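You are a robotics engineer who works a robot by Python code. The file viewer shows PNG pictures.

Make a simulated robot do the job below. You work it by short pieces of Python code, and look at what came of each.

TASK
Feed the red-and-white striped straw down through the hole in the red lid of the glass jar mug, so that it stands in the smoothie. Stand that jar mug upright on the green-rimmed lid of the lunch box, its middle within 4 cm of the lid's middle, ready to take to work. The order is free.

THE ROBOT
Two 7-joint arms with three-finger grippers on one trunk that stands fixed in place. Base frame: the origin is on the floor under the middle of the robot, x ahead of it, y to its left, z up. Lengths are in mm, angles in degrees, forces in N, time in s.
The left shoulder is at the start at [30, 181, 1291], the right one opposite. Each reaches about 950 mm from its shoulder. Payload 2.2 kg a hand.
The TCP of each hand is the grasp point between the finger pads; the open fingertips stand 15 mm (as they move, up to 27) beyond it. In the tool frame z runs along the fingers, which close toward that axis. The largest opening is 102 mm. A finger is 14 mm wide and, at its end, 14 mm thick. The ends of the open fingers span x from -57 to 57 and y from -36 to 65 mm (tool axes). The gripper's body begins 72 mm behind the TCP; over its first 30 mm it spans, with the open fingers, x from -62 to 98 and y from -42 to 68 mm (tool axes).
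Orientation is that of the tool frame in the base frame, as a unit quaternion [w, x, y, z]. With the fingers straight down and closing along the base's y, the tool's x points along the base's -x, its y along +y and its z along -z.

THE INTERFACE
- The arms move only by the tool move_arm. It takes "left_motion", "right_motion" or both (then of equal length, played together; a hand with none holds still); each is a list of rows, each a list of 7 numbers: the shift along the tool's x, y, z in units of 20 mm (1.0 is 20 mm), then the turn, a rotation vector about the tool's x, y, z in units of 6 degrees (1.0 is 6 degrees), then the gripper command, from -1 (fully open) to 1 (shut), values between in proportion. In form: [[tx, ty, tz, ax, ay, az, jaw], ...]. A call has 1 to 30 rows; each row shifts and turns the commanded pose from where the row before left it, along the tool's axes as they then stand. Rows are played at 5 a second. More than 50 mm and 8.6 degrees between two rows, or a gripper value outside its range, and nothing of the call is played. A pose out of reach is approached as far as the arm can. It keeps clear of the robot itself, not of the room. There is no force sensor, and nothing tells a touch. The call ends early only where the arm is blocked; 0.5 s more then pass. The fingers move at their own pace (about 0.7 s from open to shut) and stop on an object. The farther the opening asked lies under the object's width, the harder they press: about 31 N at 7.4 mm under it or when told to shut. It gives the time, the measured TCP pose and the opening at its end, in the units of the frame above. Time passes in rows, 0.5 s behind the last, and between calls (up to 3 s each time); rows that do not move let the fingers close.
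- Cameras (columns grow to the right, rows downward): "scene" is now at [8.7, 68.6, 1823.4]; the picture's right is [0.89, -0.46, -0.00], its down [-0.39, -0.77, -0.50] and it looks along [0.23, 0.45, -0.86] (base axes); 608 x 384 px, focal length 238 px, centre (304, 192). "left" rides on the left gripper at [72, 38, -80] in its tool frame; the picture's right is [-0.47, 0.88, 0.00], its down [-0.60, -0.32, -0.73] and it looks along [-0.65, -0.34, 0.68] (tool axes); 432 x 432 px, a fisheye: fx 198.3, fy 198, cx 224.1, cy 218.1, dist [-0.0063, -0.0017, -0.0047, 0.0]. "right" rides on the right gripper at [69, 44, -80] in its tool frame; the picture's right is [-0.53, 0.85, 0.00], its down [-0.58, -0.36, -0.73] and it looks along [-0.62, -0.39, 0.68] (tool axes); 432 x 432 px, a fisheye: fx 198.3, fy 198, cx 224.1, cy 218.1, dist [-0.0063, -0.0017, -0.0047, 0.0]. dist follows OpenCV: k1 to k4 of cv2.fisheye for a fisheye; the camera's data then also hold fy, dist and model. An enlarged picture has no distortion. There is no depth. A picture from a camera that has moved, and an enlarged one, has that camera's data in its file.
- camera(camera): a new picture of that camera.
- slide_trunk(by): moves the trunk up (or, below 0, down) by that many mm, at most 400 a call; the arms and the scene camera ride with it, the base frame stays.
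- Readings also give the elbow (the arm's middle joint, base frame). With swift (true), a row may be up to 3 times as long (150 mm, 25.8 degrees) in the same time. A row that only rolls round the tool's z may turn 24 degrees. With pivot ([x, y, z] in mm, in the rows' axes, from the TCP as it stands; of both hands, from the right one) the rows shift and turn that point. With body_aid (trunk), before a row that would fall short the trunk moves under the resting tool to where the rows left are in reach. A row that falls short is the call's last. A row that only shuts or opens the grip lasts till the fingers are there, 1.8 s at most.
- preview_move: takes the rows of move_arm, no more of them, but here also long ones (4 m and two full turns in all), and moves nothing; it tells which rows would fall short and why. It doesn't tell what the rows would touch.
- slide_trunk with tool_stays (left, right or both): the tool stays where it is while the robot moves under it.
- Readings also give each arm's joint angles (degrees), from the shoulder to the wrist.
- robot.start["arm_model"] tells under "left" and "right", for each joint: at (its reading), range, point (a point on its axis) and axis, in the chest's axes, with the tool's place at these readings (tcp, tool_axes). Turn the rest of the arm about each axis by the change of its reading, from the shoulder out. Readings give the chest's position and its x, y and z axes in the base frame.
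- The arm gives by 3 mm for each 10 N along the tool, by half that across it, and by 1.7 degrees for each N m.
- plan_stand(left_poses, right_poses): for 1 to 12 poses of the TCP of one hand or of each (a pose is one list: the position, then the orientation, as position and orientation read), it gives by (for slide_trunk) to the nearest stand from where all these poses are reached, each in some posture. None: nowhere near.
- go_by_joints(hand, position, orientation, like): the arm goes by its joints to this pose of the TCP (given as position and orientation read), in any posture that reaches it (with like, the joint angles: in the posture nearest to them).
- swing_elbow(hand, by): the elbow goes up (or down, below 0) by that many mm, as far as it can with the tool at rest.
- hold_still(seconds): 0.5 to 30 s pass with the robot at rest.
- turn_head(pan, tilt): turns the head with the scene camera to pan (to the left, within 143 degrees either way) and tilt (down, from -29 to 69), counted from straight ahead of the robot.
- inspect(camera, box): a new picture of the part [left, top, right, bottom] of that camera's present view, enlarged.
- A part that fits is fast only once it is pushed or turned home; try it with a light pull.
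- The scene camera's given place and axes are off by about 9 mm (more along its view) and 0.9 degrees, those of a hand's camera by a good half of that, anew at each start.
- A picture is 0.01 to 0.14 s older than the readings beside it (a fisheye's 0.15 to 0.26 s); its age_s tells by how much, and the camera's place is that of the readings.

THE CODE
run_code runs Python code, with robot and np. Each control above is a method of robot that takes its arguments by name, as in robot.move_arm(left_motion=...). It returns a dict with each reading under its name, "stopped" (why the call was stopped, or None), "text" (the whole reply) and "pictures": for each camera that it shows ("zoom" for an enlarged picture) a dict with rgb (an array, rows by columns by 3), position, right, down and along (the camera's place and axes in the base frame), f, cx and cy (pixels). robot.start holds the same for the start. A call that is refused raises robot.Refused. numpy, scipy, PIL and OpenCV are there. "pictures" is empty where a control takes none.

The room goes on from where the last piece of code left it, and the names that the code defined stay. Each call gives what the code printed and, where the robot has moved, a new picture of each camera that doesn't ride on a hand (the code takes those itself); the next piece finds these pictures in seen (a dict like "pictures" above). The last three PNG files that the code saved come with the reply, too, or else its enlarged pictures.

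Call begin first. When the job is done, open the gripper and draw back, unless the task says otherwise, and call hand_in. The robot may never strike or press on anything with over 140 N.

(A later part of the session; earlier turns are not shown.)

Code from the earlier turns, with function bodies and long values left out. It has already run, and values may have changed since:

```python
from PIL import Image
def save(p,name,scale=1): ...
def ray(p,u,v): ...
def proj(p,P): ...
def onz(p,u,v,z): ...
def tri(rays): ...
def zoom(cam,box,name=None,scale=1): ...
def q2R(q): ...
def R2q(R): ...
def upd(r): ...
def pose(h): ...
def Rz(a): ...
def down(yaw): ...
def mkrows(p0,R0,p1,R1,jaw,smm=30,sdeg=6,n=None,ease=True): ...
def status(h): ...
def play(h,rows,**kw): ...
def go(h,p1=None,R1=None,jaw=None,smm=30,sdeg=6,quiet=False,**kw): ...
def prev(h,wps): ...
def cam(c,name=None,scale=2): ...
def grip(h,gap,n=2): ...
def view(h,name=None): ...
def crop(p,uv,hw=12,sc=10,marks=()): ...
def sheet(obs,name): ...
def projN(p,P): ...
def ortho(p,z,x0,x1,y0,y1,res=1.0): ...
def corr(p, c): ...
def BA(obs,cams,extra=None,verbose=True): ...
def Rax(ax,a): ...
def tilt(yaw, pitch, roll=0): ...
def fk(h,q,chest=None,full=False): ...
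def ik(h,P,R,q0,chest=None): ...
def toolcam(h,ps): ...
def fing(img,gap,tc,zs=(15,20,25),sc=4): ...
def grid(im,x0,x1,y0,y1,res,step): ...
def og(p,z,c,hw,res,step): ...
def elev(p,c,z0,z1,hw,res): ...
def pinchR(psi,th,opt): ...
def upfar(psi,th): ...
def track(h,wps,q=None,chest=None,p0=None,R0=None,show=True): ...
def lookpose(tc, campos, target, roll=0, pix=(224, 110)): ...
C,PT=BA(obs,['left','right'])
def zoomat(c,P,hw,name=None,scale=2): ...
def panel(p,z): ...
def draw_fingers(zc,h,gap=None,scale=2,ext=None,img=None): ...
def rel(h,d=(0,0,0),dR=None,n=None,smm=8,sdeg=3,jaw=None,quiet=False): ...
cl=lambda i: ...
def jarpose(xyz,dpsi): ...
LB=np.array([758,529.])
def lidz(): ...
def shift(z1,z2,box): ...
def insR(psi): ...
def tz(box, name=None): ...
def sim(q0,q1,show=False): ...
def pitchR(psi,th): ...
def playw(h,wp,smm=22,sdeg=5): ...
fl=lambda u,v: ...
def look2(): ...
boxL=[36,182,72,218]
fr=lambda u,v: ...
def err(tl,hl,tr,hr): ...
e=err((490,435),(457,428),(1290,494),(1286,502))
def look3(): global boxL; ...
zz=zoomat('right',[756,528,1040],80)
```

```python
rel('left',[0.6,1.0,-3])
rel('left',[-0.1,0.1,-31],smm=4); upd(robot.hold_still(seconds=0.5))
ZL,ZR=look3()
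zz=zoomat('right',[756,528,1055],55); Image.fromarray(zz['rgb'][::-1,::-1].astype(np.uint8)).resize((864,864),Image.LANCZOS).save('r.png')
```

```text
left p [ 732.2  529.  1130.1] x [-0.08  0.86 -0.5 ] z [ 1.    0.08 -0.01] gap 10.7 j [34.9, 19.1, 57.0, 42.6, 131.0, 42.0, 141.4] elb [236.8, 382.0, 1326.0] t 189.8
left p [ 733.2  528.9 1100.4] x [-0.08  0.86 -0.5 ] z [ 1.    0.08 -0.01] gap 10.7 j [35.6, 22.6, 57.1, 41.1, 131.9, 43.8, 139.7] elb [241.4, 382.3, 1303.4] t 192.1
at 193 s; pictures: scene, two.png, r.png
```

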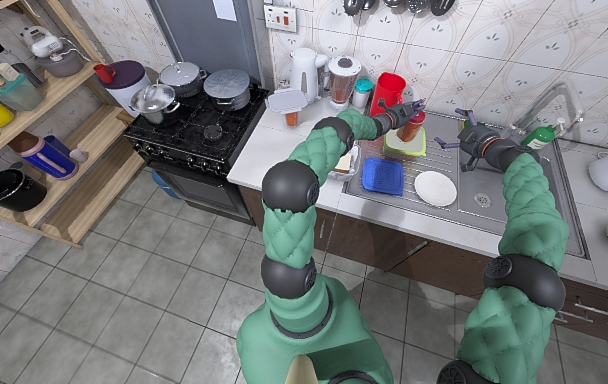

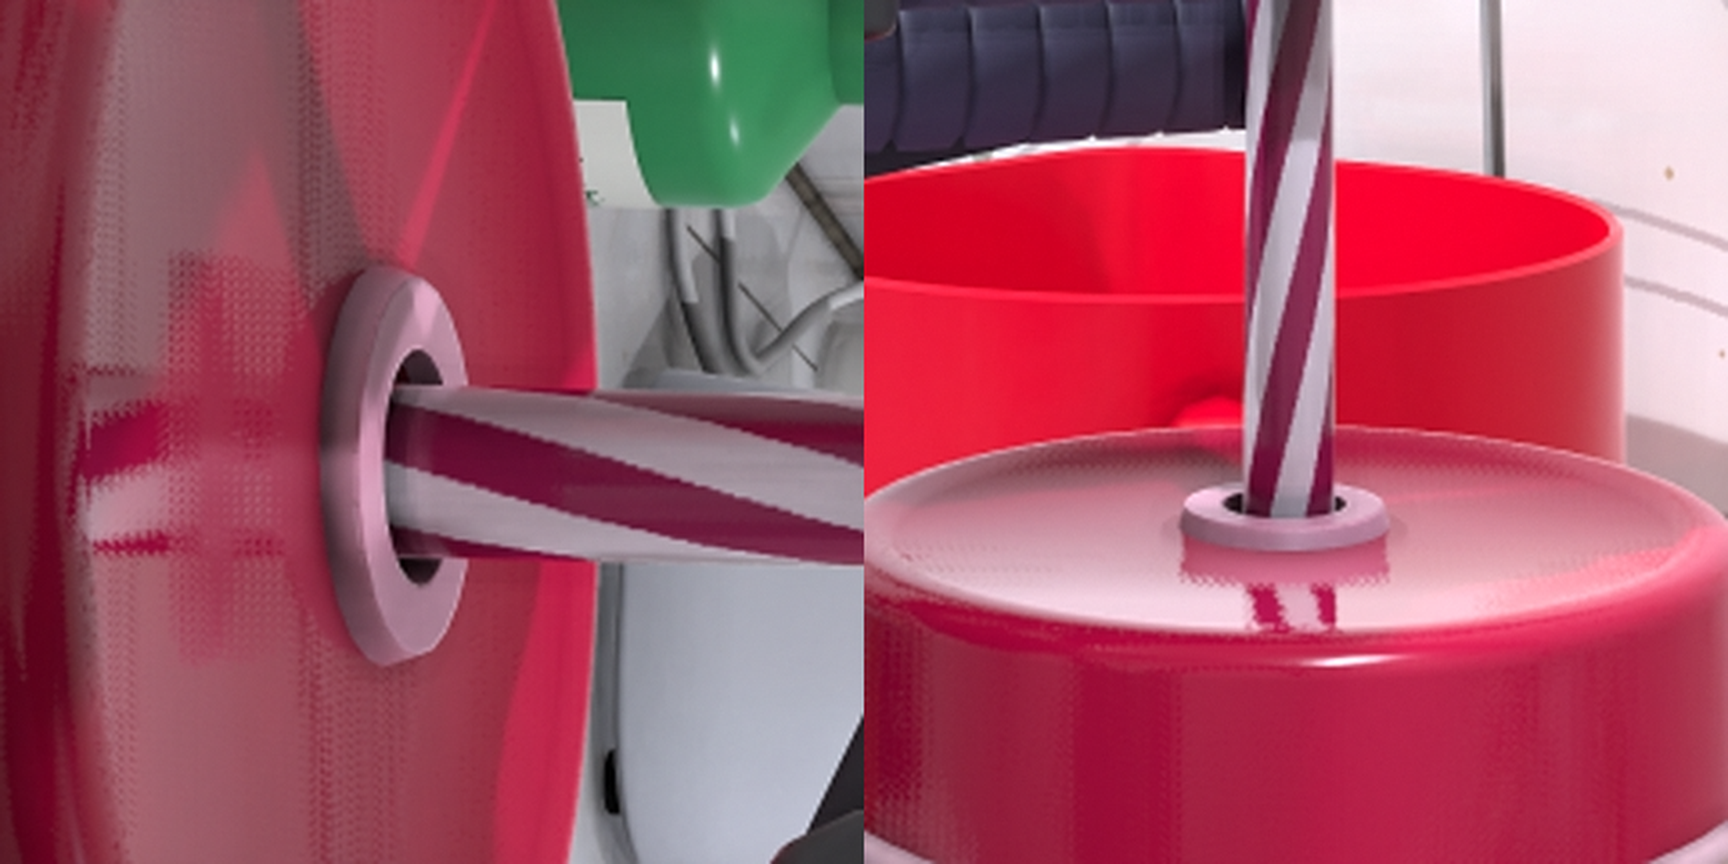

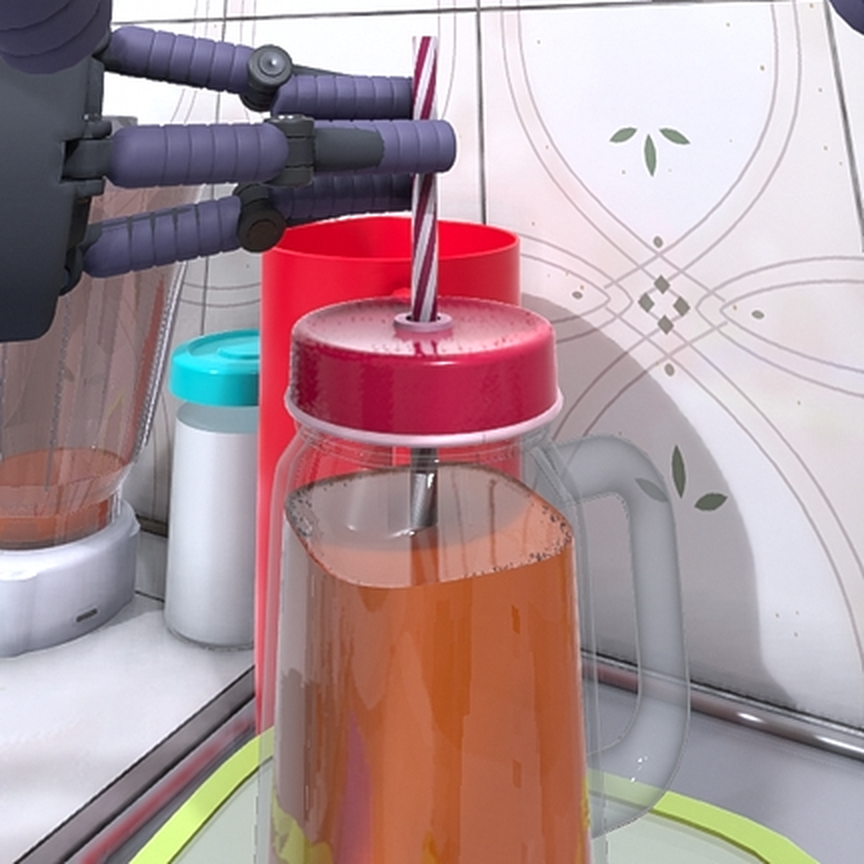

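```python
rel('left',[0,0,-5],smm=2.5)
grip('left',20,3); grip('left',30,3); upd(robot.hold_still(seconds=1))
zz=zoomat('right',[756,528,1055],55); Image.fromarray(zz['rgb'][::-1,::-1].astype(np.uint8)).resize((864,864),Image.LANCZOS).save('r.png')
pl=view('left','l.png')
```

```text
left p [ 733.2  529.  1095.4] x [-0.08  0.86 -0.5 ] z [ 1.    0.08 -0.01] gap 10.7 j [35.8, 23.6, 56.9, 40.6, 131.9, 44.2, 139.6] elb [244.2, 384.2, 1303.0] t 193.3
left p [ 732.2  529.8 1094.1] x [-0.08  0.86 -0.5 ] z [ 1.    0.08 -0.01] gap 18.0 j [35.8, 23.4, 57.0, 40.8, 132.0, 44.2, 139.6] elb [245.5, 384.0, 1302.2] t 194.5
left p [ 732.7  530.2 1094.3] x [-0.08  0.86 -0.5 ] z [ 1.    0.09 -0.  ] gap 27.9 j [35.9, 23.6, 57.0, 40.6, 132.0, 44.4, 139.2] elb [244.9, 384.7, 1300.0] t 195.7
at 197 s; pictures: scene, r.png, l.png
```

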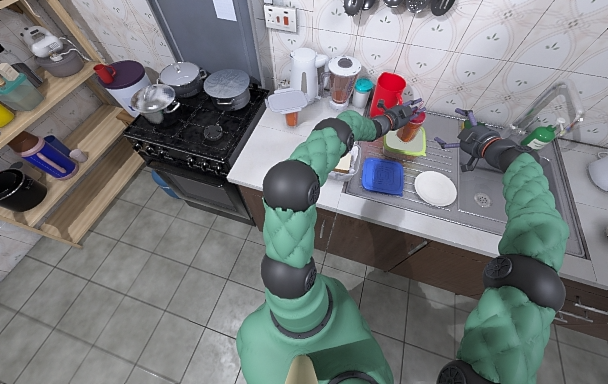

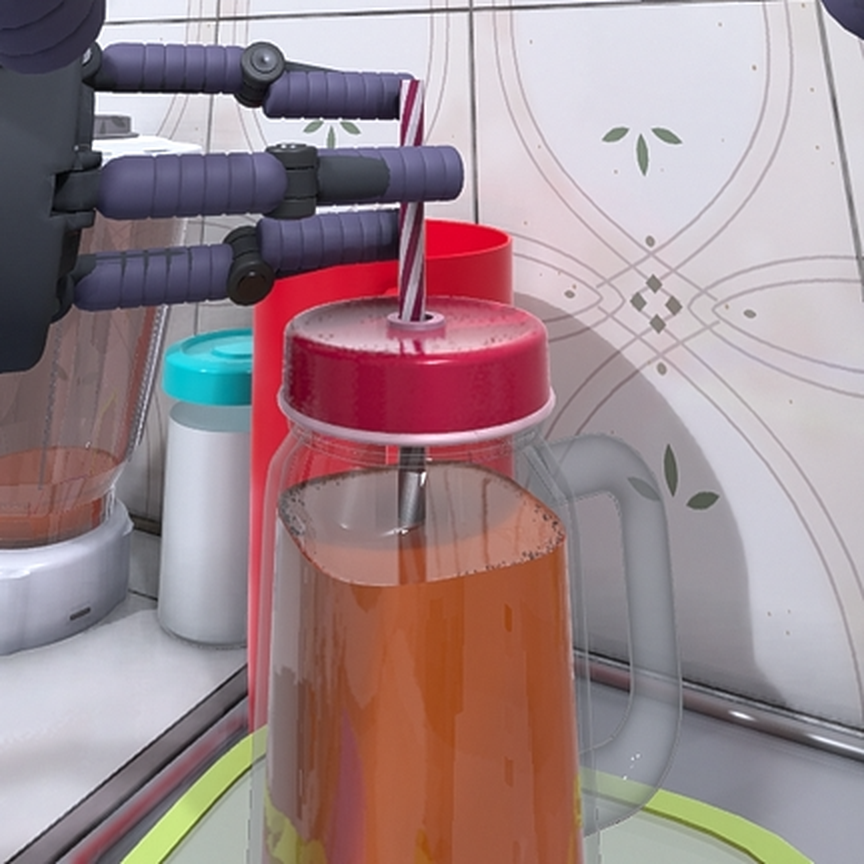

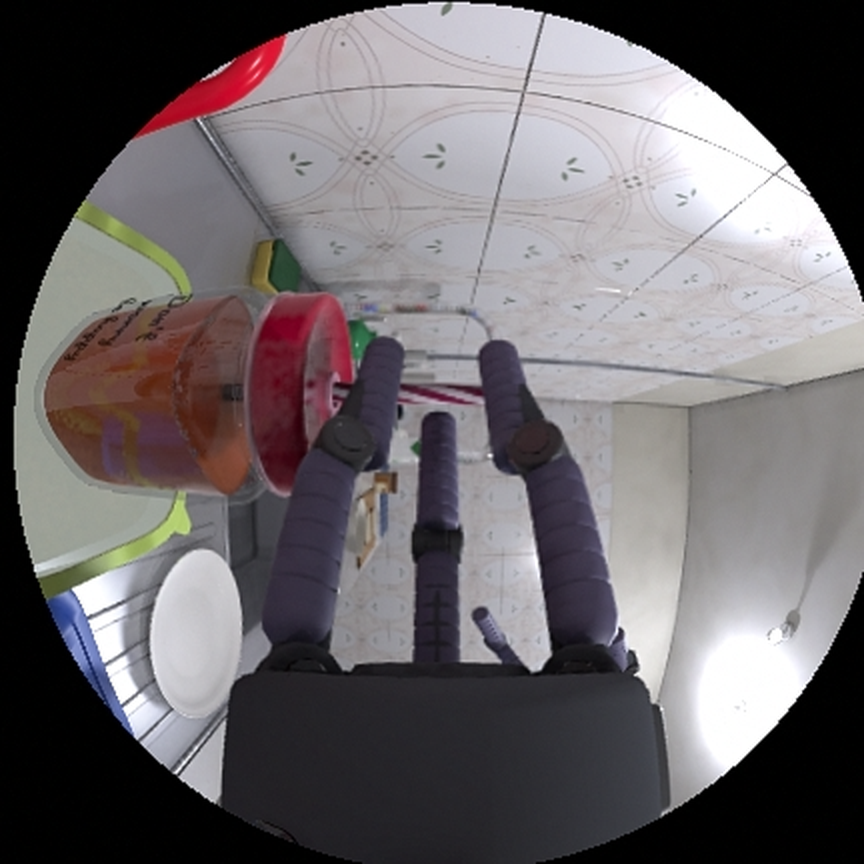

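```python
P,R=pose('left')
rel('left',-30*R[:,2]+[0,0,2],smm=6)
rel('left',-80*R[:,2]+[0,0,50],smm=15)
grip('left',102,3)
upd(robot.hold_still(seconds=3))
zz=zoomat('right',[756,528,1030],60); Image.fromarray(zz['rgb'][::-1,::-1].astype(np.uint8)).resize((864,864),Image.LANCZOS).save('r.png')
pl=view('left','l.png'); plc=corr(pl,C['left'])
Image.fromarray(np.hstack([og(plc,923,LB,135,0.4,20),og(corr(view('right'),C['right']),923,LB,135,0.4,20)])).save('o.png')
```

```text
left p [ 702.3  526.4 1097.4] x [-0.08  0.86 -0.5 ] z [ 1.    0.09 -0.  ] gap 27.9 j [37.4, 17.2, 61.0, 45.6, 132.3, 47.1, 137.7] elb [225.2, 385.2, 1317.2] t 198.8
left p [ 622.1  519.4 1148.3] x [-0.08  0.86 -0.5 ] z [ 1.    0.09 -0.  ] gap 27.9 j [41.0, -3.9, 70.3, 58.7, 129.3, 50.1, 139.1] elb [161.2, 365.3, 1377.4] t 201.0
left p [ 621.8  519.7 1148.5] x [-0.08  0.86 -0.5 ] z [ 1.    0.08 -0.01] gap 99.9 j [41.0, -4.0, 70.1, 58.9, 129.1, 49.9, 139.4] elb [160.1, 364.9, 1378.4] t 202.8
at 206 s; pictures: scene, r.png, l.png, o.png
```

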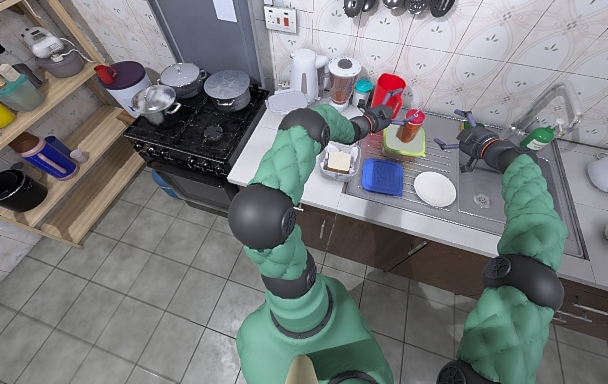

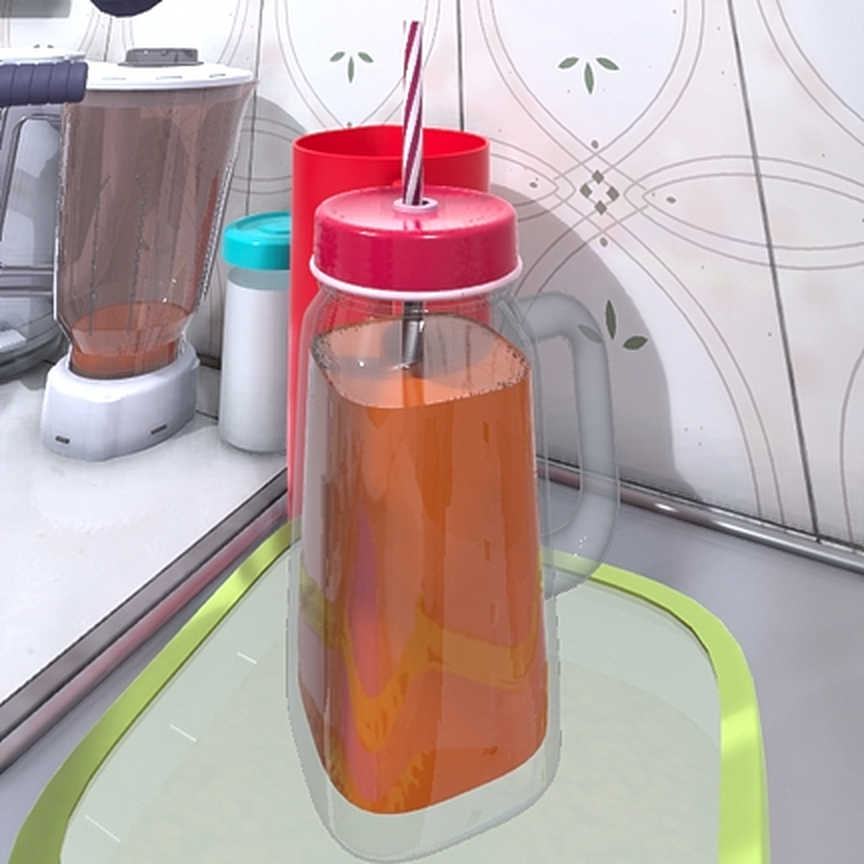

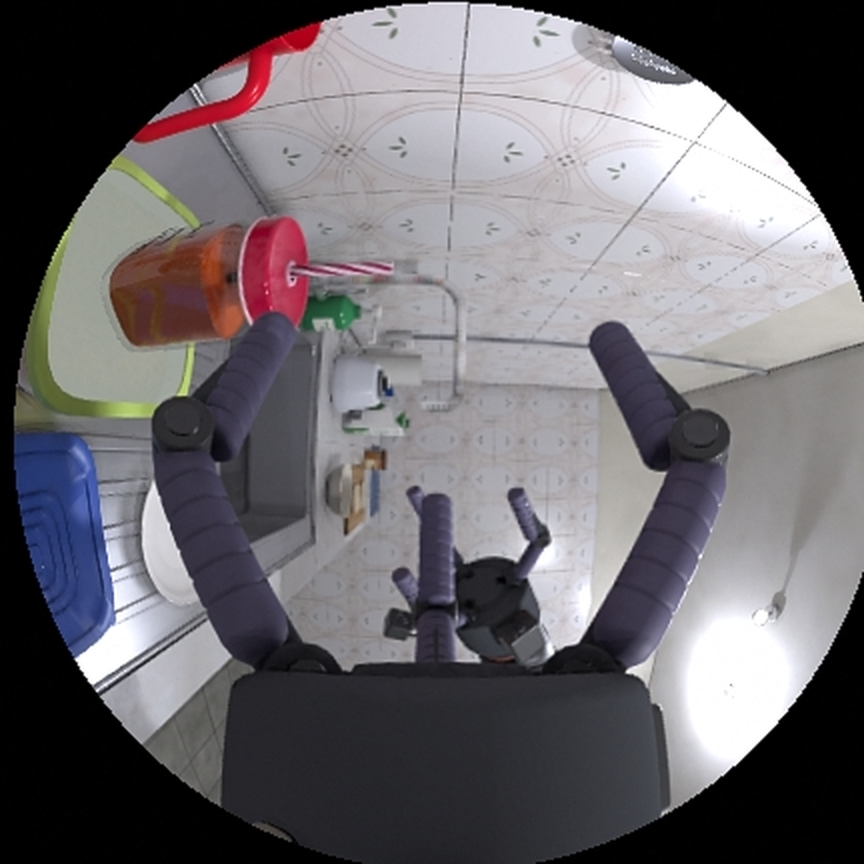

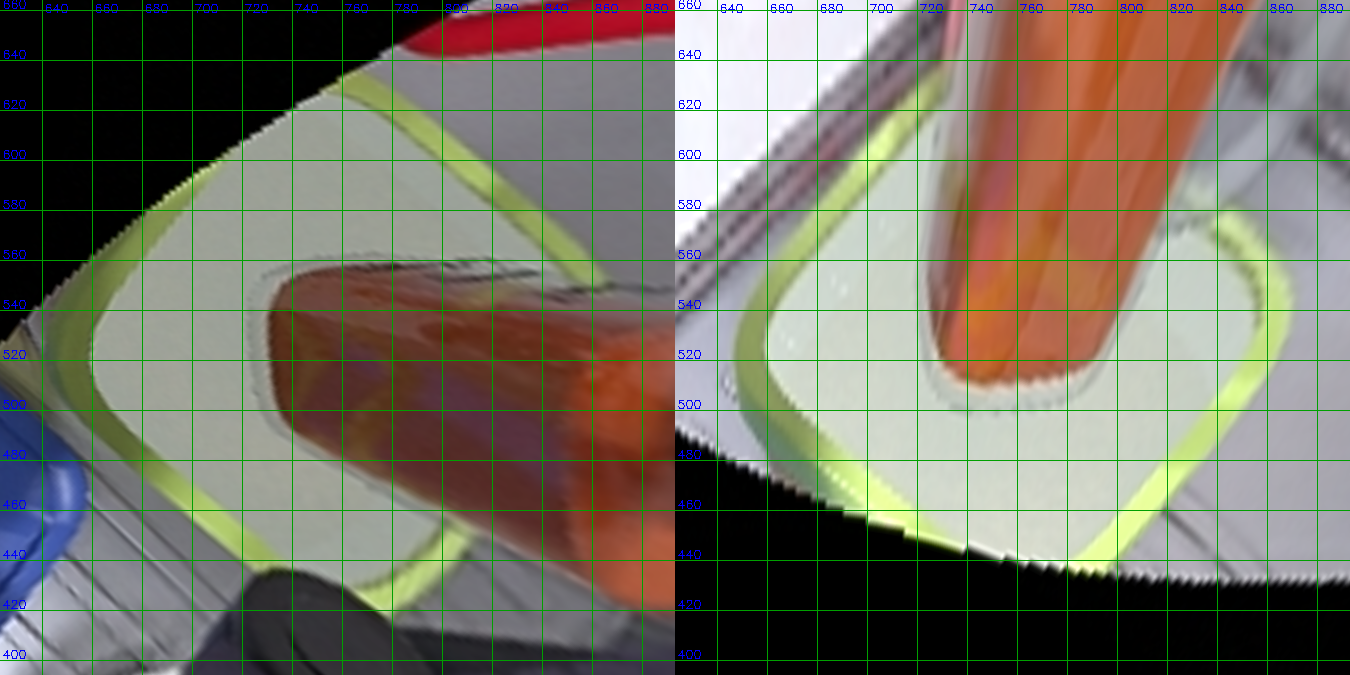

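```python
P,R=pose('left'); prev('left',[(P+[-30,0,100],R)])
go('left',P+[-30,0,100],R,smm=20)
P,R=pose('right'); go('right',P+[-20,-110,10],R,smm=25)
upd(robot.hold_still(seconds=3))
zf=zoom('scene',[260,50,470,220],'z.png',2)
zz=zoomat('right',[756,528,1010],55); Image.fromarray(zz['rgb'][::-1,::-1].astype(np.uint8)).resize((864,864),Image.LANCZOS).save('r.png')
```

```text
1 every row is in reach
left p [ 593.4  521.2 1246.2] x [-0.08  0.86 -0.5 ] z [ 1.    0.08 -0.01] gap 99.9 j [40.2, -18.1, 66.5, 68.0, 123.5, 44.2, 148.3] elb [111.3, 339.0, 1437.3] t 207.9
right p [ 683.2  237.1 1168.6] x [ 0.41 -0.48 -0.77] z [ 0.25  0.87 -0.41] gap 99.6 j [-20.8, 46.3, 26.4, 51.3, 61.3, 38.5, -132.7] elb [332.4, -121.0, 1383.1] t 209.7
at 213 s; pictures: scene, z.png, r.png
```

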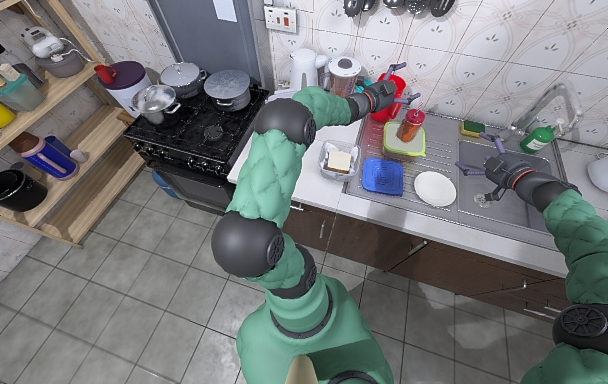

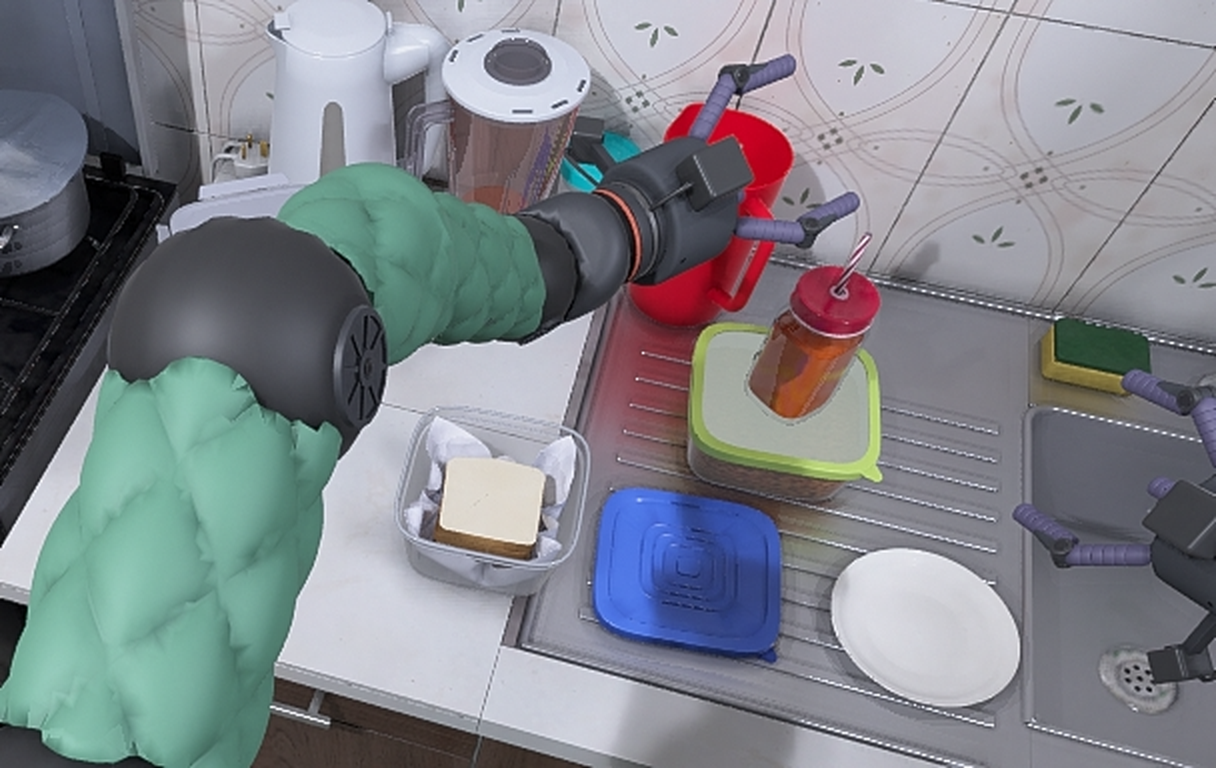

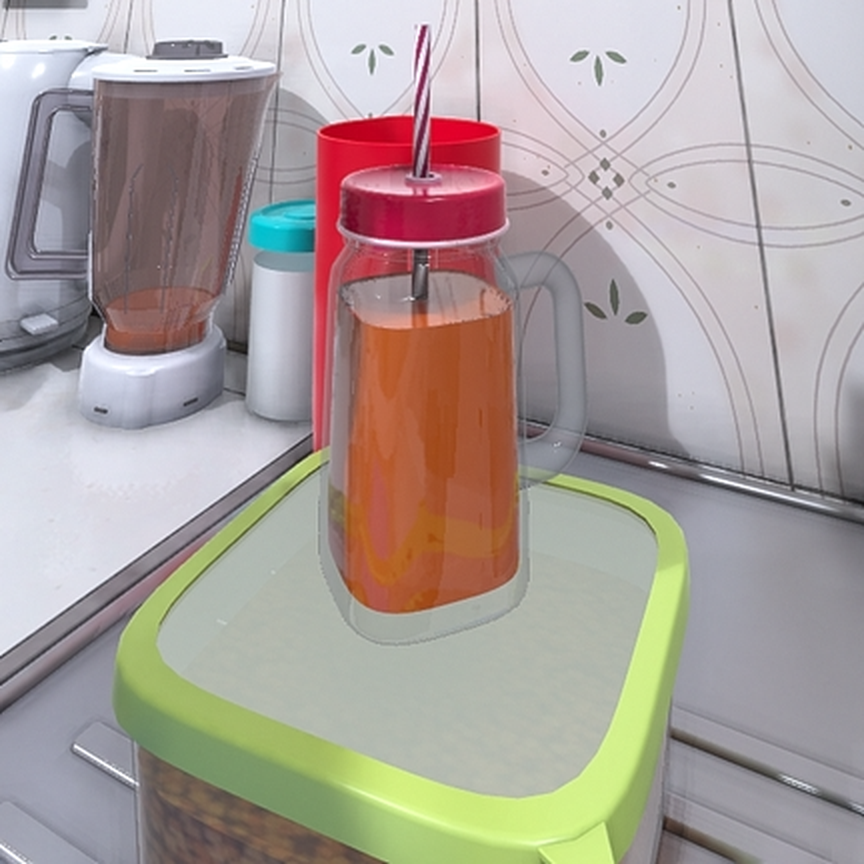

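Request:
hand_in()

```text
Handed in.
```

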